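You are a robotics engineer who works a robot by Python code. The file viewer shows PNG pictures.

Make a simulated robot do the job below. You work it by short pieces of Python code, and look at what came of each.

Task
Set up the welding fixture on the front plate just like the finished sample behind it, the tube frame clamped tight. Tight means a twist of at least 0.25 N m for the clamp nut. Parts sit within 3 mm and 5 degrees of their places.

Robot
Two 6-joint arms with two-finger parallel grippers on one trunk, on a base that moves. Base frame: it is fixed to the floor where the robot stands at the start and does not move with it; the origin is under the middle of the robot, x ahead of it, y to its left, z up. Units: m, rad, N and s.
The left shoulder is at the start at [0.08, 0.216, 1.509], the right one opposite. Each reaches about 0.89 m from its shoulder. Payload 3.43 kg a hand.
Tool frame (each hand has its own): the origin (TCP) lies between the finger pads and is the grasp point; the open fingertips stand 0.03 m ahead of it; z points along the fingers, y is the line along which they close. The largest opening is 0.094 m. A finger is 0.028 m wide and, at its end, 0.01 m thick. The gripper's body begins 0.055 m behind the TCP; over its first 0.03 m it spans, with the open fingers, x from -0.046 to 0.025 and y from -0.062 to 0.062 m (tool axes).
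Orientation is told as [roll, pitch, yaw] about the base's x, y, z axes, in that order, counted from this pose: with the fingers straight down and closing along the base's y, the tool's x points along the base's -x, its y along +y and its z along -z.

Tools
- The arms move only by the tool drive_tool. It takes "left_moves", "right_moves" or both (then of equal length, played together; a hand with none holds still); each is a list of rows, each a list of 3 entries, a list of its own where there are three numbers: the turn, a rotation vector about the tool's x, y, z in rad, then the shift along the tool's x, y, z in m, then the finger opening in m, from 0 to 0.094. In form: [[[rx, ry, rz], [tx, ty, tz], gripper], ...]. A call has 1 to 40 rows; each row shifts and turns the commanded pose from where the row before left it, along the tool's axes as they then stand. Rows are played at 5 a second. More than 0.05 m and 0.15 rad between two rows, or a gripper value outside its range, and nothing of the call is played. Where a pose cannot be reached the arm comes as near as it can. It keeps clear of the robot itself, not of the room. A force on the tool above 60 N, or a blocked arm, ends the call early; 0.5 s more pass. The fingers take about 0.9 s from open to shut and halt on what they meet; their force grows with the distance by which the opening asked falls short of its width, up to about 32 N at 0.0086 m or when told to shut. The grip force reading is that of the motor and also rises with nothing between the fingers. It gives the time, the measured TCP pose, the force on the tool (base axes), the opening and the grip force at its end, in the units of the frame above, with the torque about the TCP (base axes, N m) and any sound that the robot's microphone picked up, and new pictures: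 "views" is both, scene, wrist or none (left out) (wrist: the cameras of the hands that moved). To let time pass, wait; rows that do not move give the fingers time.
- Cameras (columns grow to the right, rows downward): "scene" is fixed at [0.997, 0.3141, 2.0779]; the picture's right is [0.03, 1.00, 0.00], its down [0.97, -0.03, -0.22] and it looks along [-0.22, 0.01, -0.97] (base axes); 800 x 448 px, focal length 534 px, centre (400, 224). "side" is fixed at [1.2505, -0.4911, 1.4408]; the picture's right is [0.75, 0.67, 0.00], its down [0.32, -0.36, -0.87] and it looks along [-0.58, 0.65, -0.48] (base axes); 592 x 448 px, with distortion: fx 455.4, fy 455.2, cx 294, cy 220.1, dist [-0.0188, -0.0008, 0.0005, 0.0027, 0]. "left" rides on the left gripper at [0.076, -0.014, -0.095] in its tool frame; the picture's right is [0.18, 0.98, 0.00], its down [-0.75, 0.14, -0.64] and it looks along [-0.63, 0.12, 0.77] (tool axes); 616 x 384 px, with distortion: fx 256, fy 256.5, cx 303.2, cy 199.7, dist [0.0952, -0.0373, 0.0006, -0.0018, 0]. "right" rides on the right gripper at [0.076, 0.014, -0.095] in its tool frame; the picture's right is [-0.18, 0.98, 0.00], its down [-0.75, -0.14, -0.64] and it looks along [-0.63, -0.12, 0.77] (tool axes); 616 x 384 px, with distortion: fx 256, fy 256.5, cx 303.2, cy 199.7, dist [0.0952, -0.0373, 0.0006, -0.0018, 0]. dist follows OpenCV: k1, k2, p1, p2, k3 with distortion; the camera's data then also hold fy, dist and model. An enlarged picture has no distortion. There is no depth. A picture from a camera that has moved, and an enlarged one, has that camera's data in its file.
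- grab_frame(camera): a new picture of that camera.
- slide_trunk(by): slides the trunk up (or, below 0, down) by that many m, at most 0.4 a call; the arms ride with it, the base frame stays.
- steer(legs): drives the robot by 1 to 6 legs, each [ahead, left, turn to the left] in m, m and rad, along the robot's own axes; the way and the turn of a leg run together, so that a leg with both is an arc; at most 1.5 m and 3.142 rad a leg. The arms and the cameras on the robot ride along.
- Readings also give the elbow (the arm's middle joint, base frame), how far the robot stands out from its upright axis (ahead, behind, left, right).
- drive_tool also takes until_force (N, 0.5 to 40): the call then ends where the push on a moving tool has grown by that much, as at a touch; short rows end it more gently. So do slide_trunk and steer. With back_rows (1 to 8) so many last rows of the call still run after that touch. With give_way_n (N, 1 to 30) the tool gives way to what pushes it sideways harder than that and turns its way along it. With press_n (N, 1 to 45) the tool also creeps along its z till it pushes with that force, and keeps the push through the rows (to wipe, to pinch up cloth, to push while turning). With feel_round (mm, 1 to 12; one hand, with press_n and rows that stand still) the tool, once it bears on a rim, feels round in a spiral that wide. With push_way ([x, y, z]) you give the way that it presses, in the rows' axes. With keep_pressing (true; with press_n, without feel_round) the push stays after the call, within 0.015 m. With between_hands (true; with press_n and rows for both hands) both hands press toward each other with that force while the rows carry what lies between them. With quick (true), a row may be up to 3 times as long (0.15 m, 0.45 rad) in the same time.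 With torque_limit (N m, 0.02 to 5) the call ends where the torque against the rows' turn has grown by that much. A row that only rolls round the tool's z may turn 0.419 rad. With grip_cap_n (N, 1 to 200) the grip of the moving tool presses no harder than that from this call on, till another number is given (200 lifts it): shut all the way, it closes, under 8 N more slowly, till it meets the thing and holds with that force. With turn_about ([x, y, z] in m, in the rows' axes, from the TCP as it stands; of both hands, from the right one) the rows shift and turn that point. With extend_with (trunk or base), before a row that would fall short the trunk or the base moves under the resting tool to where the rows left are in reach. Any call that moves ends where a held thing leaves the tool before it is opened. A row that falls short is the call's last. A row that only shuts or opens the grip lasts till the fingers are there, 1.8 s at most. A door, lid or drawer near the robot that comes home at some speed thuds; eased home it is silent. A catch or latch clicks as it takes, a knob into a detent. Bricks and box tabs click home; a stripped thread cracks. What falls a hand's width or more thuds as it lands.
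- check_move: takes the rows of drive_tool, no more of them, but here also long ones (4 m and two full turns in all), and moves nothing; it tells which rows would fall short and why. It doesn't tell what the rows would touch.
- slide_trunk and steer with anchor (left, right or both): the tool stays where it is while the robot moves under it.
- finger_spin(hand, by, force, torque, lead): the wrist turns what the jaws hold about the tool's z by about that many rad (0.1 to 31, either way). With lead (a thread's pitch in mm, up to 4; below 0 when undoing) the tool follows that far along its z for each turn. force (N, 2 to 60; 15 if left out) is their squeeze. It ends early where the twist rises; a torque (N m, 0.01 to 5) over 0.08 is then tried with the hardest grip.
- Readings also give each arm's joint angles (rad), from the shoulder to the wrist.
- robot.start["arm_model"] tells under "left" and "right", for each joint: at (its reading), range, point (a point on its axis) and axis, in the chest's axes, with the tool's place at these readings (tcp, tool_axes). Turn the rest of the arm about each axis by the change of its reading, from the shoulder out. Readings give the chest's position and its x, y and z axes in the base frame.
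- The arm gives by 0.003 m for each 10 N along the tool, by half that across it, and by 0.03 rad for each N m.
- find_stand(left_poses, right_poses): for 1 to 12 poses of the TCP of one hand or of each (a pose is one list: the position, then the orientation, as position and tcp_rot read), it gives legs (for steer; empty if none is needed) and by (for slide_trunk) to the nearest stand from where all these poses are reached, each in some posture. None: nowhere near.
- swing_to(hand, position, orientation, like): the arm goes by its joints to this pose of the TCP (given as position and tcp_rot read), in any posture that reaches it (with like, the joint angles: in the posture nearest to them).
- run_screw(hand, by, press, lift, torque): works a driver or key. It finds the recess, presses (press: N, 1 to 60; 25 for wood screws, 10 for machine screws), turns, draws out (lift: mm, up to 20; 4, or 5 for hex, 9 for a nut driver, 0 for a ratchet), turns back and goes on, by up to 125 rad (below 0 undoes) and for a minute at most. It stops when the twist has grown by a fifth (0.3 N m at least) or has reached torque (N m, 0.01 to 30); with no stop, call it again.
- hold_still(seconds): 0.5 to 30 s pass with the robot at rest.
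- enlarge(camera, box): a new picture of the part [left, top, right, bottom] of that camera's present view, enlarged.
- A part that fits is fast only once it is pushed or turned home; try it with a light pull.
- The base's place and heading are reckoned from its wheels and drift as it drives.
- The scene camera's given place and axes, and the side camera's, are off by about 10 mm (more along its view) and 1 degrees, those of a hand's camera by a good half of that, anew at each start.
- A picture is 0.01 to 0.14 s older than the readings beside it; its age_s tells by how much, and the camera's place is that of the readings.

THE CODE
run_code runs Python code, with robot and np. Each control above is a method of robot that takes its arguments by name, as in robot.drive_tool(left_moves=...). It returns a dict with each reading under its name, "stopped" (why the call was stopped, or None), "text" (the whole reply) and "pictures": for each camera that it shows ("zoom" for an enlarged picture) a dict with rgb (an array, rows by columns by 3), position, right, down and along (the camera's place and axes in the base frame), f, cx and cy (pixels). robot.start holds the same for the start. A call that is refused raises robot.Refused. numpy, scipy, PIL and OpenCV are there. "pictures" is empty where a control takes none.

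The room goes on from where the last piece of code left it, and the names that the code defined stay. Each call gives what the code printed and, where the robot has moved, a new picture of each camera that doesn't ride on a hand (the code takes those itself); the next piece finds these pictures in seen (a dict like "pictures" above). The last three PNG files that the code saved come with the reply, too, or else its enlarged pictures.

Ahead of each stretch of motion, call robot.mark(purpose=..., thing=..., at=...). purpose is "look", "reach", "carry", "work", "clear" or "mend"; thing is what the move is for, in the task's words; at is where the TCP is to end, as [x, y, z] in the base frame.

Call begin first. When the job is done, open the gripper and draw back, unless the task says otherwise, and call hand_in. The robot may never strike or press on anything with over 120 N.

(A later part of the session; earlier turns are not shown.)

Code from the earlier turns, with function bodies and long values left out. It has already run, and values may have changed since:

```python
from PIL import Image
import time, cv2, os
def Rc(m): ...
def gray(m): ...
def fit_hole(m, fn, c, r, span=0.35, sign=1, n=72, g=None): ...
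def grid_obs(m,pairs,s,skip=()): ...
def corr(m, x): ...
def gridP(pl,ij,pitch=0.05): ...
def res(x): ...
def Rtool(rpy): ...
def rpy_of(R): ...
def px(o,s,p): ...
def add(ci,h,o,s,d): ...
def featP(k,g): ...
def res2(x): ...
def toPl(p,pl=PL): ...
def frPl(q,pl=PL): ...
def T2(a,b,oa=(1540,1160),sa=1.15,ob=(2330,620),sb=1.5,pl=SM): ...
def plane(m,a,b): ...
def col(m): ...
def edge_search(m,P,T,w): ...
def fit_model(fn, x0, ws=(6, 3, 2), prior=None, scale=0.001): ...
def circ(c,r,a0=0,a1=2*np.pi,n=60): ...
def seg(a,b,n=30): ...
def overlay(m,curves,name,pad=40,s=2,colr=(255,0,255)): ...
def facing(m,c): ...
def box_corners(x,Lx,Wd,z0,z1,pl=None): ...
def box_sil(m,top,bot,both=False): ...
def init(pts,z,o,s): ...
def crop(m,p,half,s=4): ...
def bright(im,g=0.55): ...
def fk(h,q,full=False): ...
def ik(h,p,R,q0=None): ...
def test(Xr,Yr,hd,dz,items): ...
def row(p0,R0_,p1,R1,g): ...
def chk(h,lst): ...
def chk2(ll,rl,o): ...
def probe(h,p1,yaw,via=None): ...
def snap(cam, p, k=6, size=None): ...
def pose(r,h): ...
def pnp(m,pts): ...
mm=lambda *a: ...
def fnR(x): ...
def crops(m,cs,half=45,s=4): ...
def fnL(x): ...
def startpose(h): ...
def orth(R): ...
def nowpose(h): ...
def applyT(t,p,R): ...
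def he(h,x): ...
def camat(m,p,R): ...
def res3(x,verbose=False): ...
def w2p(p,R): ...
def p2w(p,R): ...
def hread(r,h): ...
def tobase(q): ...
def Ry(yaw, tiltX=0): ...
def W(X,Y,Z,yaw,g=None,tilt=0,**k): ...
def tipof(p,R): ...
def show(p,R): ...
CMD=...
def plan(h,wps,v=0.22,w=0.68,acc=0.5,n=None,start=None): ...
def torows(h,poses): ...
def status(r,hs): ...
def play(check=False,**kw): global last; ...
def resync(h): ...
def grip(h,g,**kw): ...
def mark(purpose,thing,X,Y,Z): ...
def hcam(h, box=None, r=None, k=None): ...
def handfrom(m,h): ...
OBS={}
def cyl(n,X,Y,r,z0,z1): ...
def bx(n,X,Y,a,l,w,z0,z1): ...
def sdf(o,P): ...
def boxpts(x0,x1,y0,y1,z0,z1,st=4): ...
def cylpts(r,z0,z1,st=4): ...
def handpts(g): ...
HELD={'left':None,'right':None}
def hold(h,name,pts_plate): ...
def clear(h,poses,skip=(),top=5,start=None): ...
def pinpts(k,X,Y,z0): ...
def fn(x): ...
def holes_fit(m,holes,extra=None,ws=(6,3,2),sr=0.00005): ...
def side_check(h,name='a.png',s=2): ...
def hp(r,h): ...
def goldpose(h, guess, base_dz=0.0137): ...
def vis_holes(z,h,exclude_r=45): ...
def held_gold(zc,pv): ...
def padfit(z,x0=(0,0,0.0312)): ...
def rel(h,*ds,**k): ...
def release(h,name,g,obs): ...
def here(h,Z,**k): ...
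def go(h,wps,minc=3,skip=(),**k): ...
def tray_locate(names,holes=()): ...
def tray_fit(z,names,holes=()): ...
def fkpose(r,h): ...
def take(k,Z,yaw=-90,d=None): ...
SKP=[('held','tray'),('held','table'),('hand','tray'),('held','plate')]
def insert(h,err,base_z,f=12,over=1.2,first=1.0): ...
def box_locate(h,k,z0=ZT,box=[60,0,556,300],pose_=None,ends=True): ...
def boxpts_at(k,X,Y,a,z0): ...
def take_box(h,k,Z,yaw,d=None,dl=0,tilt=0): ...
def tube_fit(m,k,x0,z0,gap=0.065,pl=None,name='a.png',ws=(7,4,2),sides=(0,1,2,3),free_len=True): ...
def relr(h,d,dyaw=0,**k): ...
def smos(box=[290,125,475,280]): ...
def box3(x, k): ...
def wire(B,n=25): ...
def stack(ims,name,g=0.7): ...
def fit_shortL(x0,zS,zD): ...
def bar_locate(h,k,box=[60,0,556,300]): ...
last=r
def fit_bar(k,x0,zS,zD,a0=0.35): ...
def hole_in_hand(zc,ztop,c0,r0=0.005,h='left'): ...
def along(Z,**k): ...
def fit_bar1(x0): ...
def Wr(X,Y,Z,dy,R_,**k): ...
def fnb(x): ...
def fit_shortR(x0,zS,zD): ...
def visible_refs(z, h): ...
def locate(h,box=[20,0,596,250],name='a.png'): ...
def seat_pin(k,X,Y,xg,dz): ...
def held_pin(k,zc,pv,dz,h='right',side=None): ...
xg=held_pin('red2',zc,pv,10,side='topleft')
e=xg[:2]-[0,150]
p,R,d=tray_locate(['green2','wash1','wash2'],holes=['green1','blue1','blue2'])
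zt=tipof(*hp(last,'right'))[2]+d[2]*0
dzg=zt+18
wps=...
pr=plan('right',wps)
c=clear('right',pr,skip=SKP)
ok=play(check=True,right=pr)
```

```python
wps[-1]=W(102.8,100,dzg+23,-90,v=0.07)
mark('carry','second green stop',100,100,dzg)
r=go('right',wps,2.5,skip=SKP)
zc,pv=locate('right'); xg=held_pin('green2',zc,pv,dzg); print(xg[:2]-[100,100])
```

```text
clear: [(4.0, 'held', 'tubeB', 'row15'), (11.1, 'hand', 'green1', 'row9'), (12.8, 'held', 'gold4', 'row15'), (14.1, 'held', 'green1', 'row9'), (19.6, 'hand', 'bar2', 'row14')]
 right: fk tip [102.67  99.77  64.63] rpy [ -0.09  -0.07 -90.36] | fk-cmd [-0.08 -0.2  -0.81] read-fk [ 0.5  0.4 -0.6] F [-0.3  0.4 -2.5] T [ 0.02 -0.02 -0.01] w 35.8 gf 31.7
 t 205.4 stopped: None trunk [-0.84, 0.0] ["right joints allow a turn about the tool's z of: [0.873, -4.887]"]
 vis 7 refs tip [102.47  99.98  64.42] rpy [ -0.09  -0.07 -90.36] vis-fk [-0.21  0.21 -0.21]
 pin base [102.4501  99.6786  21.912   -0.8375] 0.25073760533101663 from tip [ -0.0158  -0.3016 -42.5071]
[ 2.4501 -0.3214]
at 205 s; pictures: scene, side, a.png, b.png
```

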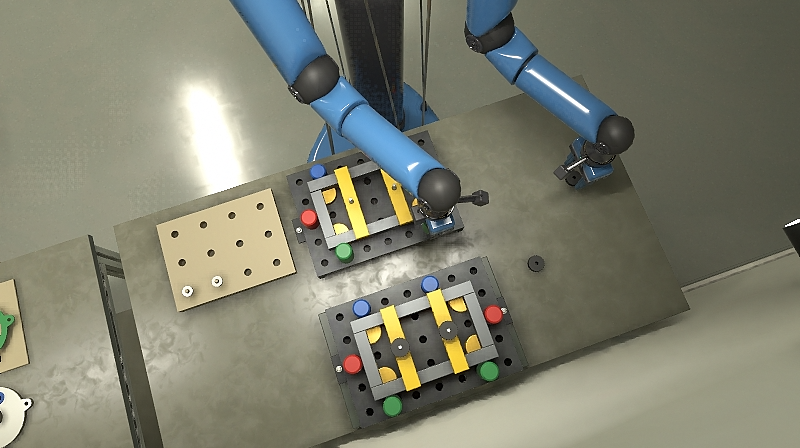

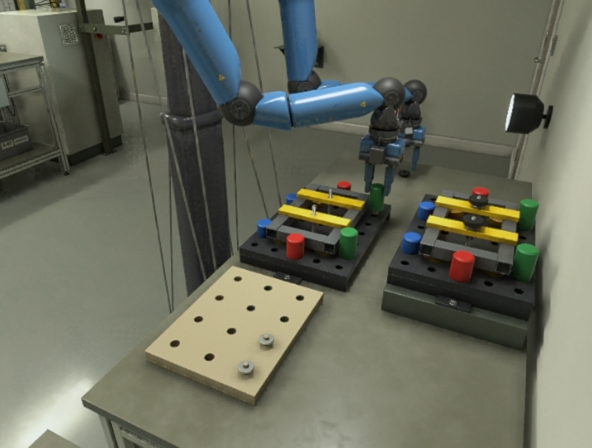

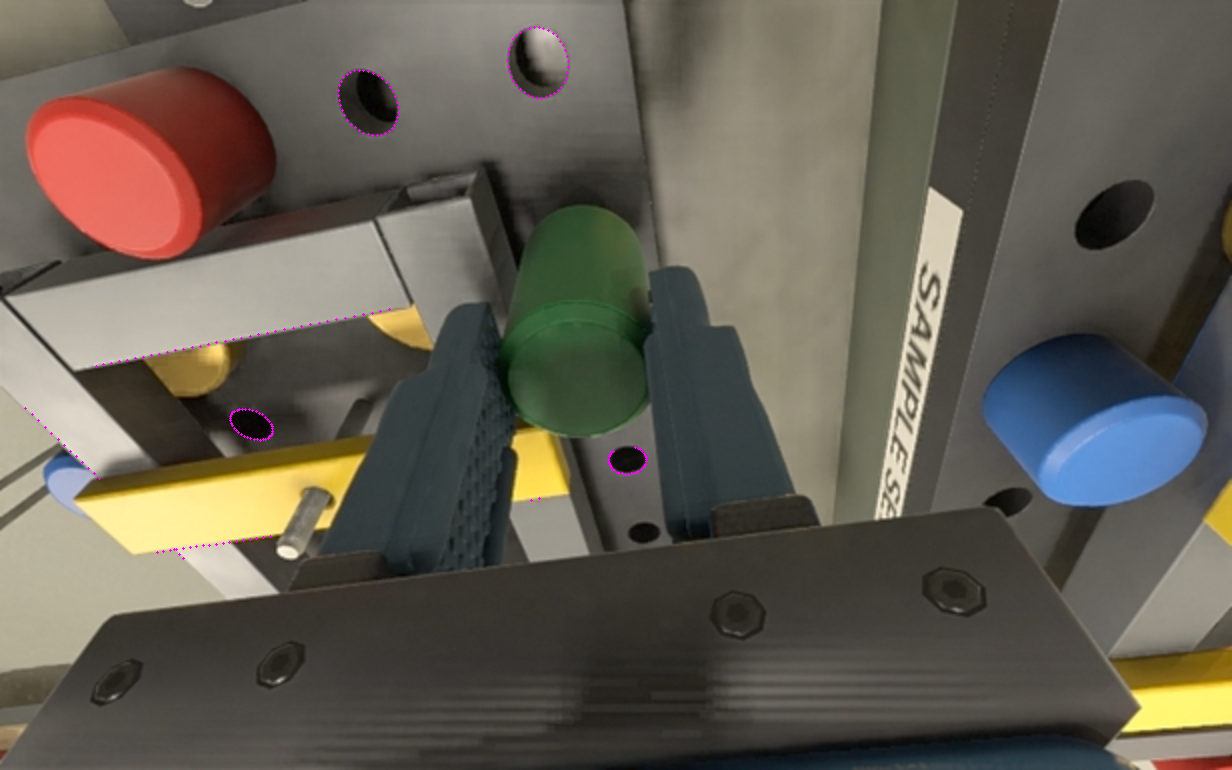

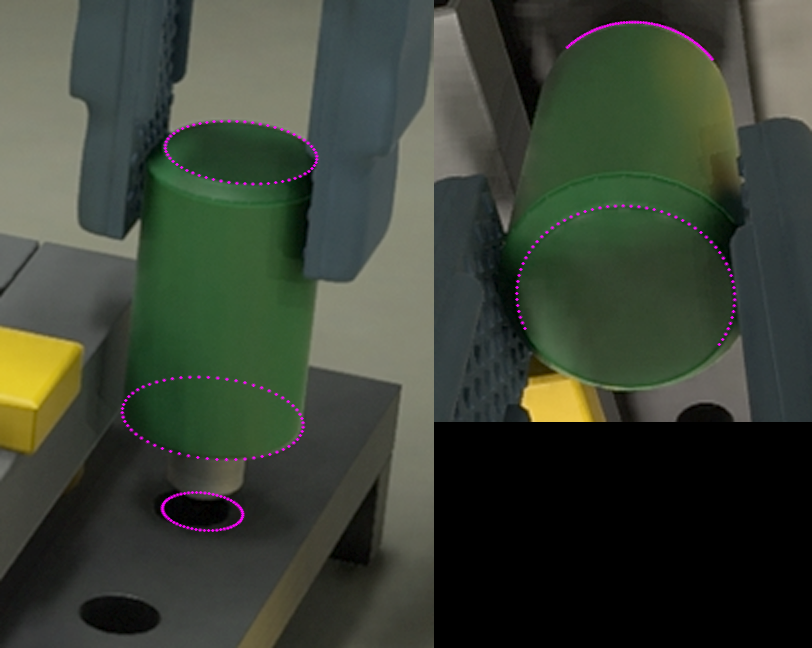

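```python
seat_pin('green2',100,100,xg,dzg); print(tipof(*hp(last,'right')))
```

```text
right: fk tip [101.04 102.14  61.93] rpy [  0.01  -0.01 -90.25] | fk-cmd [ 0.69  1.82 -0.1 ] read-fk [-0.1 -2.1 -1.1] F [ 0.   0.4 -1.4] T [ 0.02  0.03 -0.02] w 35.8 gf 32.2
 t 206.1 stopped: None trunk [-0.84, 0.0] ["right joints allow a turn about the tool's z of: [0.873, -5.061]"]
 vis 7 refs tip [100.07 101.42  61.55] rpy [  0.01  -0.02 -90.25] vis-fk [-0.98 -0.72 -0.38]
 pin base [100.127  101.2794  18.7011  -1.5879] 0.26031860422867603 from tip [  0.0603  -0.136  -42.8512]
 right: fk tip [101.51 100.24  42.76] rpy [ -0.04  -0.04 -90.25] | fk-cmd [1.3  1.22 0.63] read-fk [-1.2 -1.5 -1. ] F [-1.1  0.  -0.4] T [-0.02  0.03  0.02] w 35.8 gf 32.0
 t 207.4 stopped: None trunk [-0.84, 0.0] ["right joints allow a turn about the tool's z of: [0.873, -4.887]"]
[101.5055 100.2388  42.7634]
at 207 s; pictures: scene, side, b.png
```

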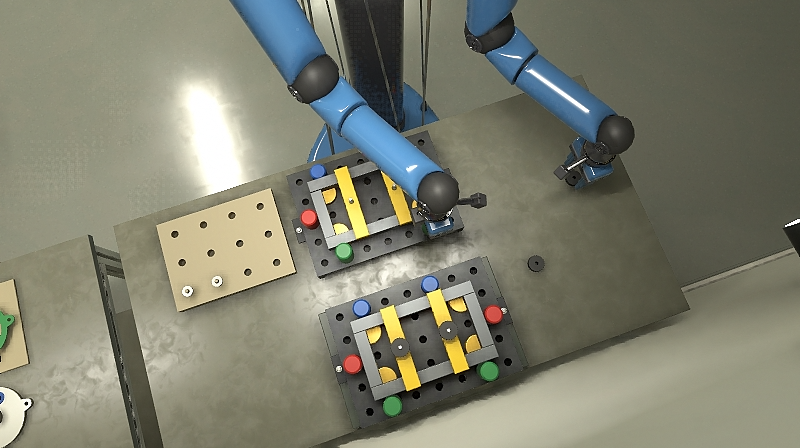

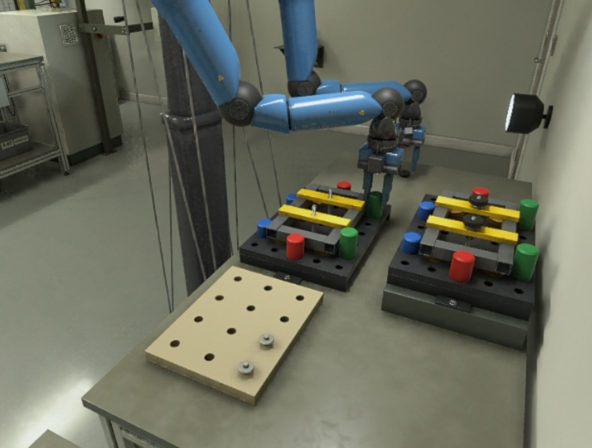

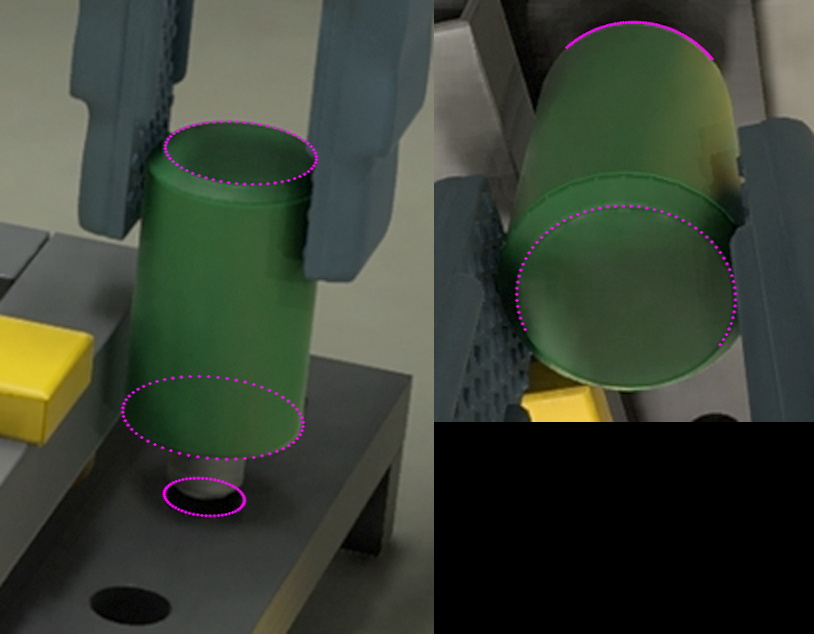

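```python
mark('clear','second green stop',100,100,70)
r=release('right','green2',46,('c',100,100,18.4,0,60)); resync('right')
wps=[W(101,100,72,-90,b=0.01,v=0.15),W(92,20,76,-90,g=38,b=0.04),W(72,-200,72,-90,b=0.06),W(60,-391,24,-90,b=0.015),W(60,-391,4,-90,v=0.1)]
pr=plan('right',wps); c=clear('right',pr,skip=SKP); ok=play(check=True,right=pr)
assert ok and c>0.5
mark('reach','first washer',60,-391,-14)
r=play(right=pr)
p,R,d=tray_locate(['wash1'],holes=['green2','blue2','red1','gold3'])
side_check('right','b.png')
```

```text
right: fk tip [100.27 100.68  41.18] rpy [ -0.09  -0.07 -90.13] | fk-cmd [ 0.1   1.67 -0.96] read-fk [ 0.6 -1.1 -1. ] F [ 0.4 -0.5 -0.4] T [-0.    0.03 -0.02] w 45.8 gf 0.1
 t 208.2 stopped: None trunk [-0.84, 0.0] ["right joints allow a turn about the tool's z of: [0.873, -4.887]"]
 clear: [(3.5, 'hand', 'green2', 'row2'), (4.1, 'hand', 'tubeB', 'row1'), (12.2, 'hand', 'wash1', 'row15'), (12.5, 'hand', 'shortL', 'row1'), (13.1, 'hand', 'green1', 'row8')]
15 rows: every row is in reach
 right: fk tip [  62.41 -392.3     5.94] rpy [  0.12   0.06 -89.85] | fk-cmd [ 2.35 -1.33  1.94] read-fk [ 0.3 -0.7 -0.9] F [-0.6 -0.5  0. ] T [-0.01  0.   -0.01] w 38.6 gf 0.1
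 t 211.5 stopped: None trunk [-0.84, 0.0] ["right joints allow a turn about the tool's z of: [1.92, -3.84]"]
 vis tip [  61.44 -392.06    5.43] rpy [  0.12   0.05 -89.84] vis-fk [-0.97  0.25 -0.5 ]
px per mm 7.136884022759228
at 212 s; pictures: scene, side, a.png, b.png
```

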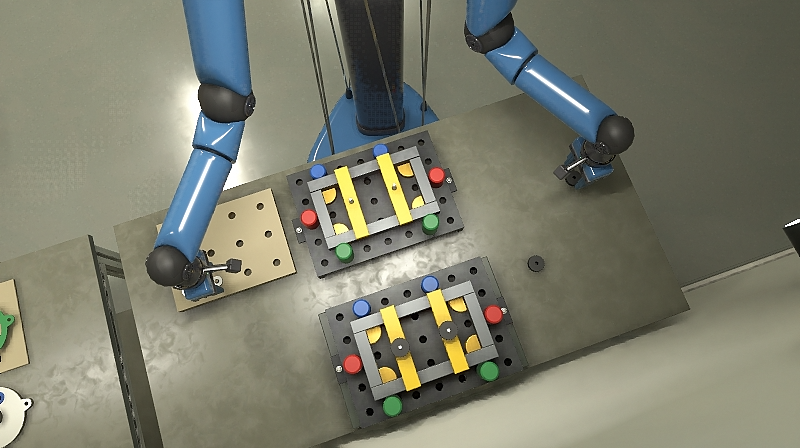

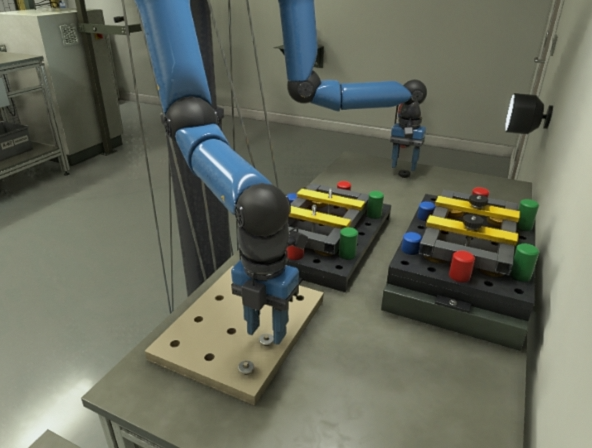

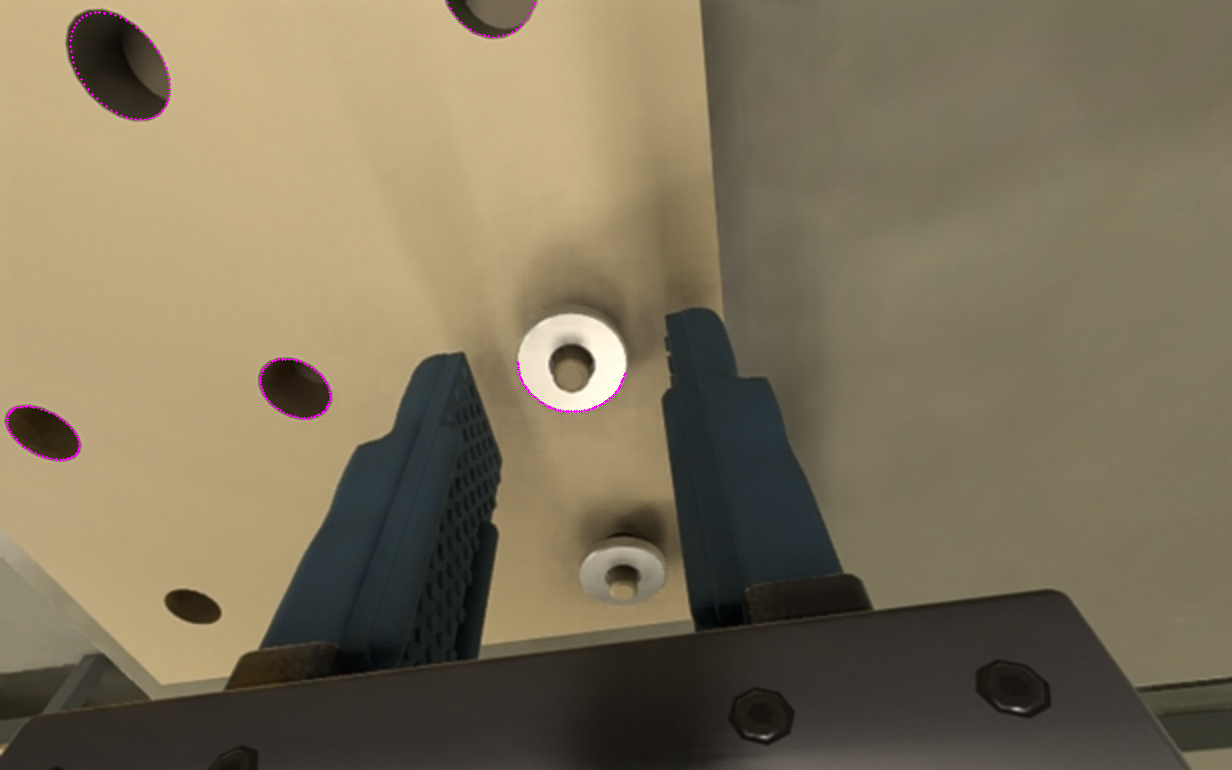

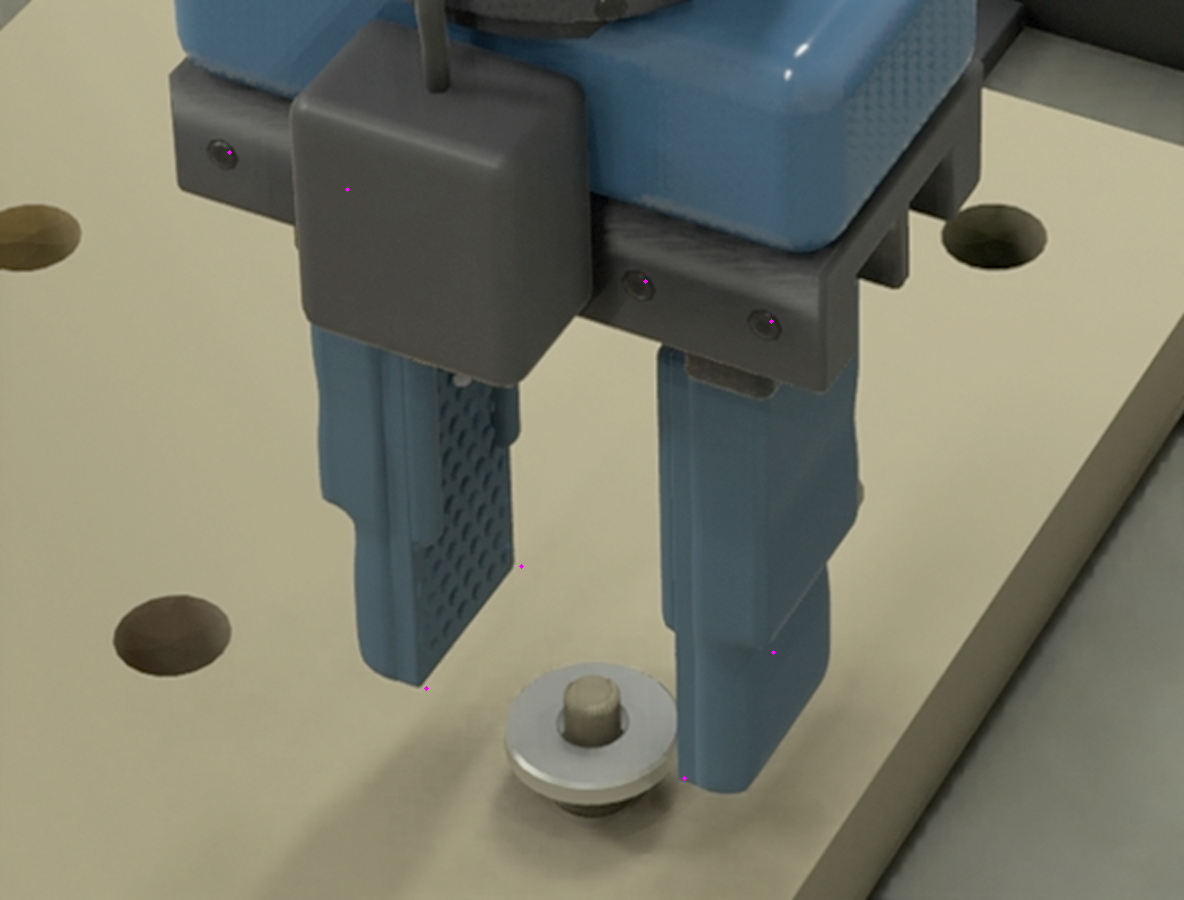

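```python
resync('right'); CMD['right'][0]=CMD['right'][0]+d/1000*0.7
z0=tipof(*CMD['right'][:2])[2]
r=play(right=plan('right',[W(60.4,-391.2,z0-4,-90,b=0.003),W(60.4,-391.2,-13.5,-90)],v=0.06)); assert not r['stopped']
t=tipof(*hp(last,'right')); print(t)
assert -16.5<t[2]<-11.5 and abs(t[0]-60.3)<2
r=grip('right',0); assert r['right_grasp_force']>25
t=tipof(*hp(last,'right')); print(t)
hold('right','wash1',cylpts(12,-10,-6)+[60,-391,0])
side_check('right','b.png')
z=hcam('right',[200,110,420,247]); Image.fromarray(cv2.resize(z['rgb'],None,fx=2,fy=2)).save('a.png')
```

```text
right: fk tip [  60.   -391.13  -14.73] rpy [  0.01  -0.   -89.84] | fk-cmd [-0.41  0.08 -1.23] read-fk [ 0.4 -0.7 -1.2] F [-0.3 -0.2 -0.8] T [-0.04  0.    0.  ] w 38.6 gf 0.1
 t 212.6 stopped: None trunk [-0.84, 0.0] ["right joints allow a turn about the tool's z of: [1.92, -3.84]"]
[  59.9964 -391.1264  -14.7343]
 right: fk tip [  60.09 -391.2   -14.11] rpy [  0.01  -0.   -89.84] | fk-cmd [-0.31  0.   -0.61] read-fk [ 0.8 -0.5 -1.2] F [ 0.5 -0.1 -0.7] T [ 0.04  0.01 -0.02] w 23.0 gf 32.1
 t 213.3 stopped: None trunk [-0.84, 0.0] ["right joints allow a turn about the tool's z of: [1.92, -3.84]"]
[  60.0948 -391.1981  -14.1066]
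px per mm 7.005412515682412
at 213 s; pictures: scene, side, b.png, a.png
```

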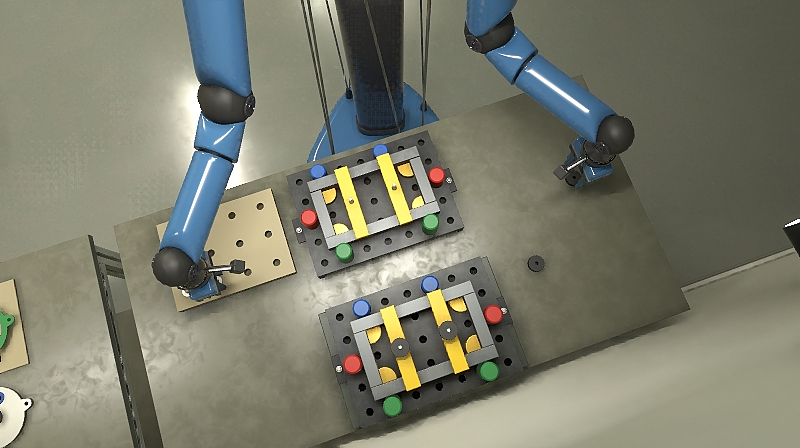

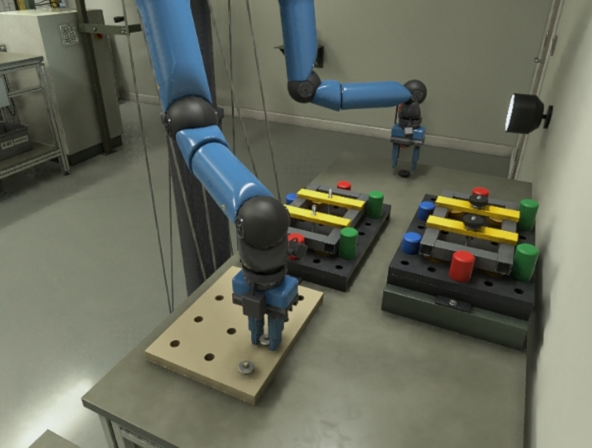

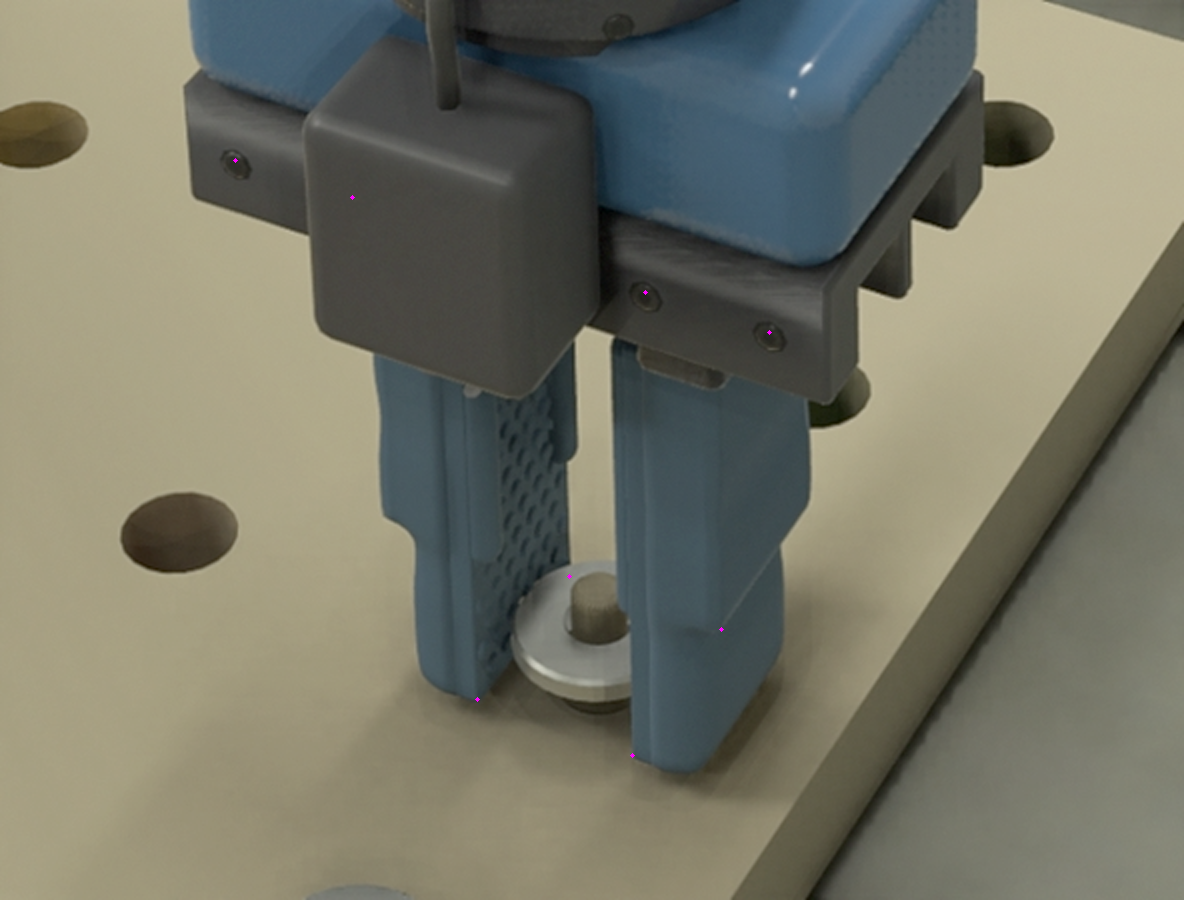

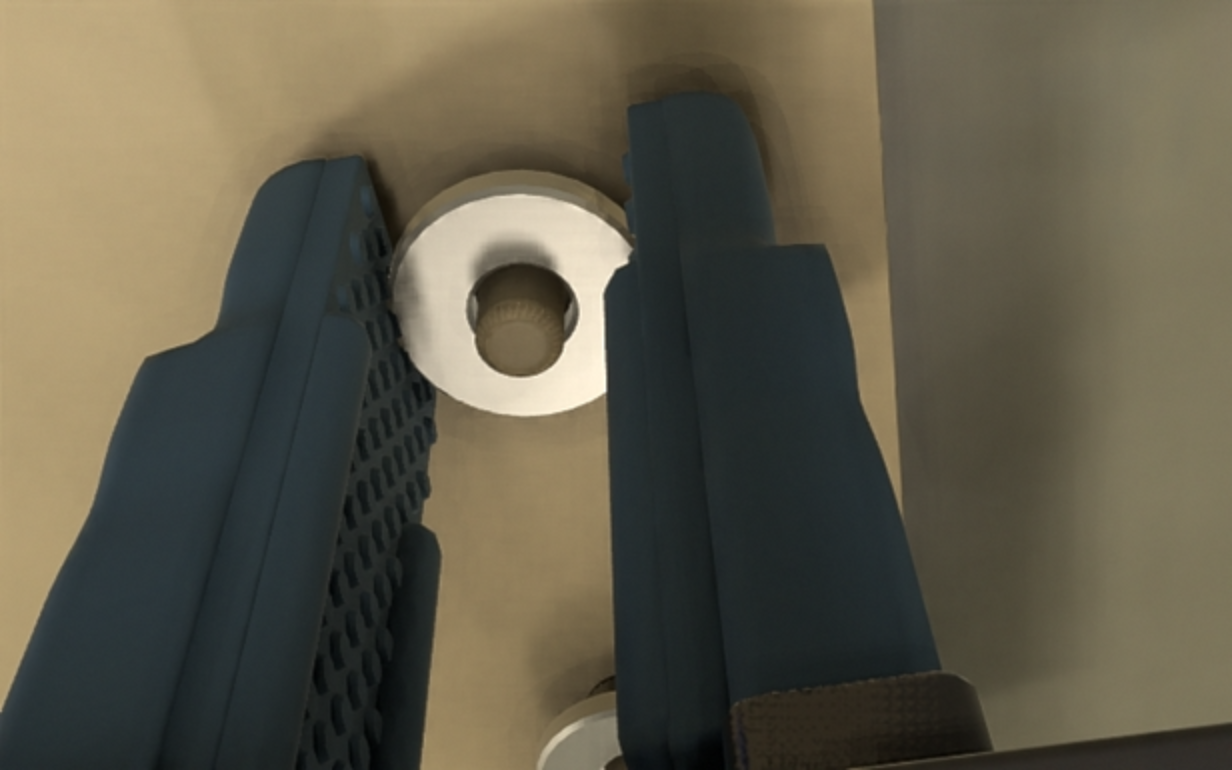

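```python
t=tipof(*CMD['right'][:2])
wps=[W(t[0],t[1],t[2]+19,-90,b=0.003,v=0.06),W(55,-330,45,-90,b=0.03),W(35,-170,82,-90,b=0.05),W(14,0,88,-90,b=0.03),W(0,50,86,-90,b=0.008),W(0,50,75,-90,v=0.06)]
pr=plan('right',wps); c=clear('right',pr,skip=SKP+[('held','peg1')]); ok=play(check=True,right=pr); assert ok and c>2
mark('carry','first washer',0,50,52.5)
r=play(right=pr); print(r['right_width'])
zc,pv=locate('right')
def held_ring(zc,pv,dz,ro,ri,h='right',th=4,use_side=True):
    tp=tipof(*pv); zs=snap('side',frPl(tp/1000)); z2=camat(hcam(h,[220,130,400,242]),zc['position'],Rc(zc))
    def fn(x):
        c=frPl(x[:3]); aD=facing(zs,c); aH=facing(z2,c)
        o=[(z2,*circ(c,x[3],n=60)),(z2,*circ(c,ro,aH+2.3,aH+4.0))]
        if use_side: o+=[(zs,*circ(c,ro,aD+3.1,aD+4.3)),(zs,*circ(c-[0,0,th/1000],ro,aD-1.2,aD+0.2))]
        return o
    x,e,n=fit_model(fn,np.r_[tp/1000+[0,0,dz/1000],ri],ws=(7,4,2)); print(' ring top',x*1000,e,'from tip',x[:3]*1000-tp)
    st=[circ(frPl(mm(0,np.sign(tp[1])*50,74.2)),0.003)[0],circ(frPl(mm(0,np.sign(tp[1])*50,51)),0.004)[0]]
    a=overlay(zs,[P for m,P,T in fn(x)[2:]]+st,None,s=3,pad=40); b=overlay(z2,[P for m,P,T in fn(x)[:2]]+st,None,s=1.5,pad=60)
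    stack([a,b],'b.png',0.9); return x[:3]*1000
xw=held_ring(zc,pv,8,0.012,0.0054)
```

```text
clear: [(4.8, 'held', 'stud2', 'row15'), (7.1, 'hand', 'peg1', 'row1'), (7.5, 'hand', 'stud2', 'row15'), (11.5, 'hand', 'stud1', 'row11'), (16.7, 'held', 'stud1', 'row11')]
15 rows: every row is in reach
 right: fk tip [-0.15 50.63 73.28] rpy [  0.01  -0.01 -89.84] | fk-cmd [-0.16  0.63 -1.72] read-fk [ 0.5 -1.5 -0.4] F [ 0.5 -0.5 -0.2] T [ 0.01 -0.01  0.  ] w 22.9 gf 31.6
 t 216.8 stopped: None trunk [-0.84, 0.0] ["right joints allow a turn about the tool's z of: [0.873, -5.061]"]
0.0229
 vis 13 refs tip [-0.46 49.9  72.98] rpy [  0.01  -0.01 -89.85] vis-fk [-0.31 -0.72 -0.31]
 ring top [-0.2178 50.1048 82.149   4.9131] 0.2881773705257992 from tip [0.2422 0.2006 9.1736]
at 217 s; pictures: scene, side, a.png, b.png
```

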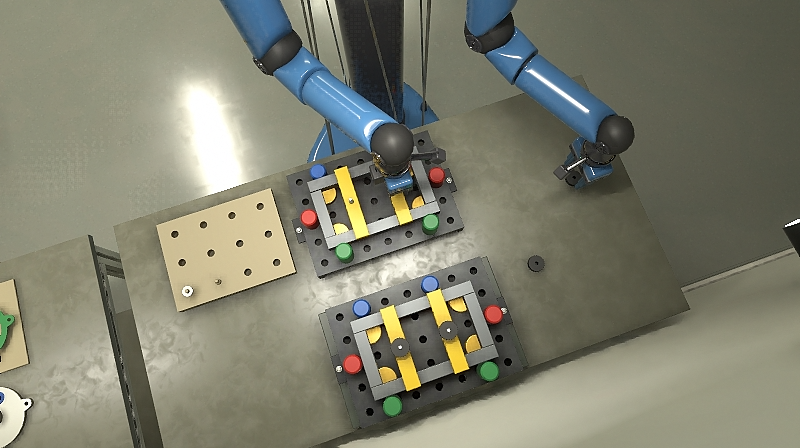

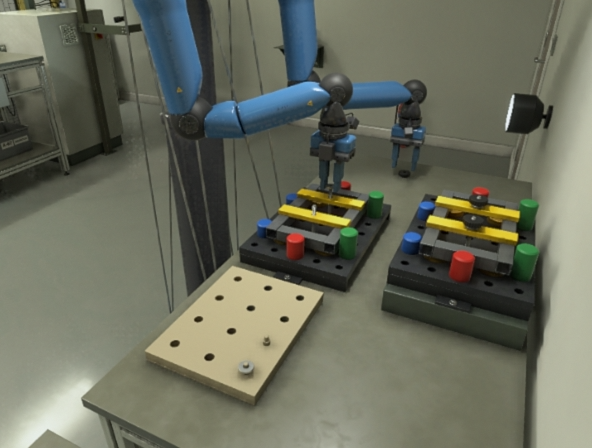

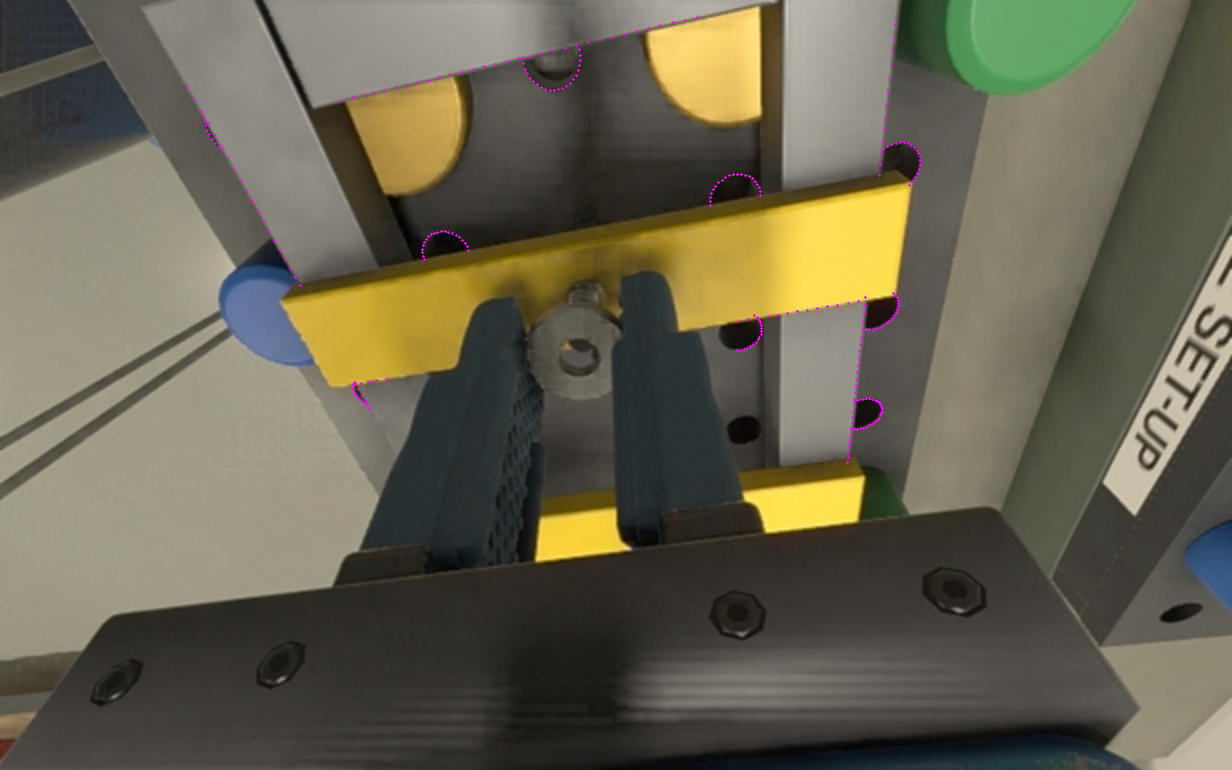

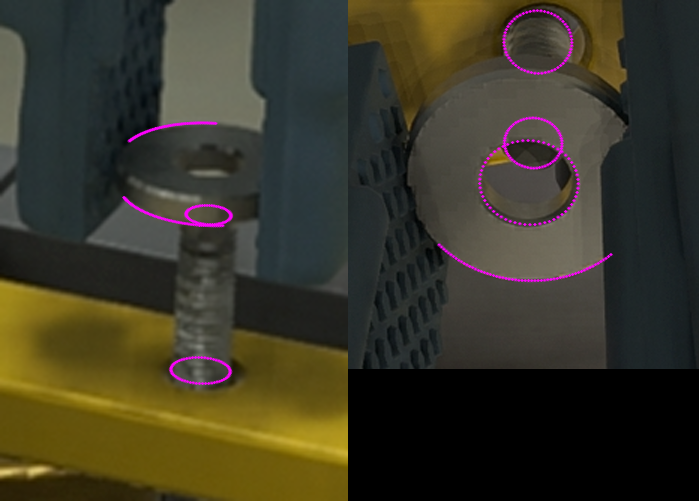

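```python
r=play(right=plan('right',rel('right',(0.2,0,-21.8)),v=0.025),until_force=6)
if r['stopped']: resync('right')
print(tipof(*hp(last,'right')))
side_check('right','b.png')
```

```text
right: fk tip [-0.47 50.46 51.4 ] rpy [ -0.09  -0.07 -89.84] | fk-cmd [-0.62  0.49 -1.8 ] read-fk [ 2.  -0.2 -0.1] F [ 0.7 -0.6 -0.8] T [-0.02  0.02  0.  ] w 22.9 gf 32.4
 t 218.1 stopped: None trunk [-0.84, 0.0] ["right joints allow a turn about the tool's z of: [0.873, -5.061]"]
[-0.4694 50.46   51.3977]
px per mm 4.964104364953683
at 218 s; pictures: scene, side, b.png
```

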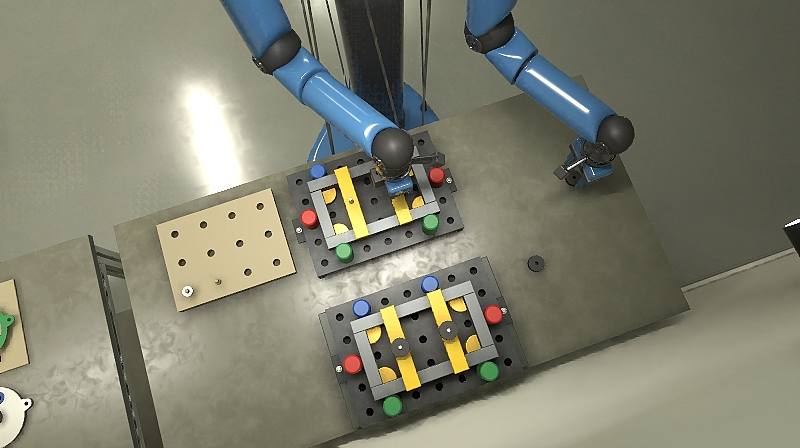

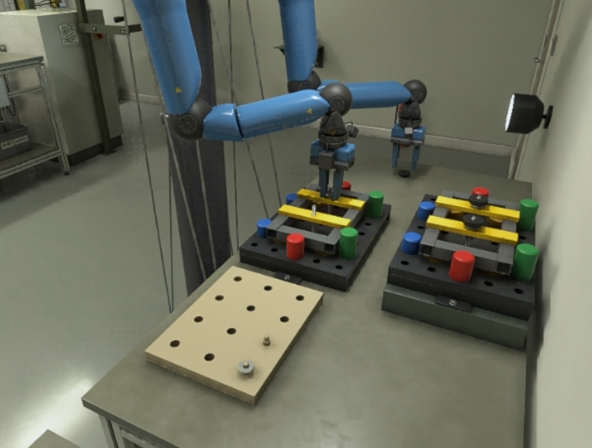

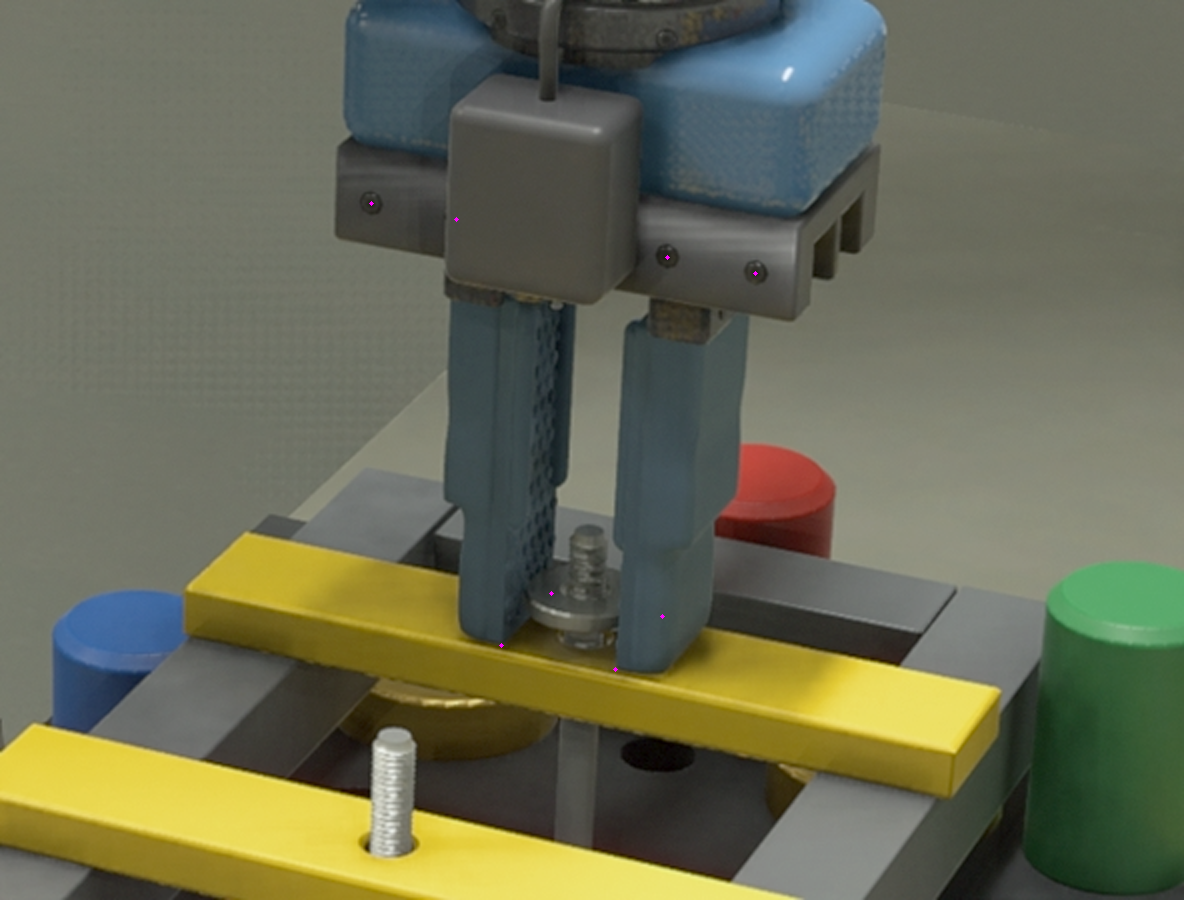

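```python
mark('clear','first washer',0,50,82)
p,R,g=CMD['right']; r=play(right=[(p+mm(0,0,1.0),R,0.038)]*3); HELD['right']=None; OBS['wash1']=('c',0,50,12,51,55); resync('right')
print(r['right_width'])
wps=[W(0,50,84,-90,b=0.008,v=0.15),W(22,-20,88,-90,b=0.03),W(44,-200,76,-90,b=0.06),W(60,-459,24,-90,b=0.015),W(60,-459,4,-90,v=0.1)]
pr=plan('right',wps); c=clear('right',pr,skip=SKP+[('hand','bar2')]); ok=play(check=True,right=pr)
assert ok and c>0.5 and r['right_width']>0.033
mark('reach','second washer',60,-459,-14)
r=play(right=pr)
p,R,d=tray_locate(['wash2'],holes=['red1','red2','gold4'])
zs=snap('side',frPl(mm(0,0,55))); Image.fromarray(cv2.resize(bright(zs['rgb'],0.8),None,fx=2,fy=2)).save('b.png')
```

```text
right: fk tip [ 0.45 50.93 52.75] rpy [  0.01  -0.01 -89.84] | fk-cmd [ 0.25  0.94 -1.45] read-fk [ 0.7 -1.3 -0.6] F [-0.1 -0.3  0.8] T [-0.    0.02  0.  ] w 37.8 gf 0.1
 t 219.2 stopped: None trunk [-0.84, 0.0] ["right joints allow a turn about the tool's z of: [0.873, -5.061]"]
0.0378
 clear: [(6.6, 'hand', 'wash1', 'row1'), (10.5, 'hand', 'stud1', 'row5'), (12.2, 'hand', 'wash2', 'row16'), (13.7, 'hand', 'stud2', 'row2'), (15.1, 'hand', 'peg2', 'row16')]
16 rows: every row is in reach
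 right: fk tip [  57.41 -460.4     4.27] rpy [ -0.     0.16 -90.31] | fk-cmd [-2.59 -1.48  0.27] read-fk [ 1.2 -0.9 -0.7] F [0.3 0.  0.3] T [0.02 0.02 0.03] w 37.8 gf 0.0
 t 222.8 stopped: None trunk [-0.84, 0.0] ["right joints allow a turn about the tool's z of: [2.094, -3.84]"]
 vis tip [  57.37 -460.73    3.84] rpy [  0.     0.16 -90.32] vis-fk [-0.04 -0.33 -0.43]
at 223 s; pictures: scene, side, a.png, b.png
```

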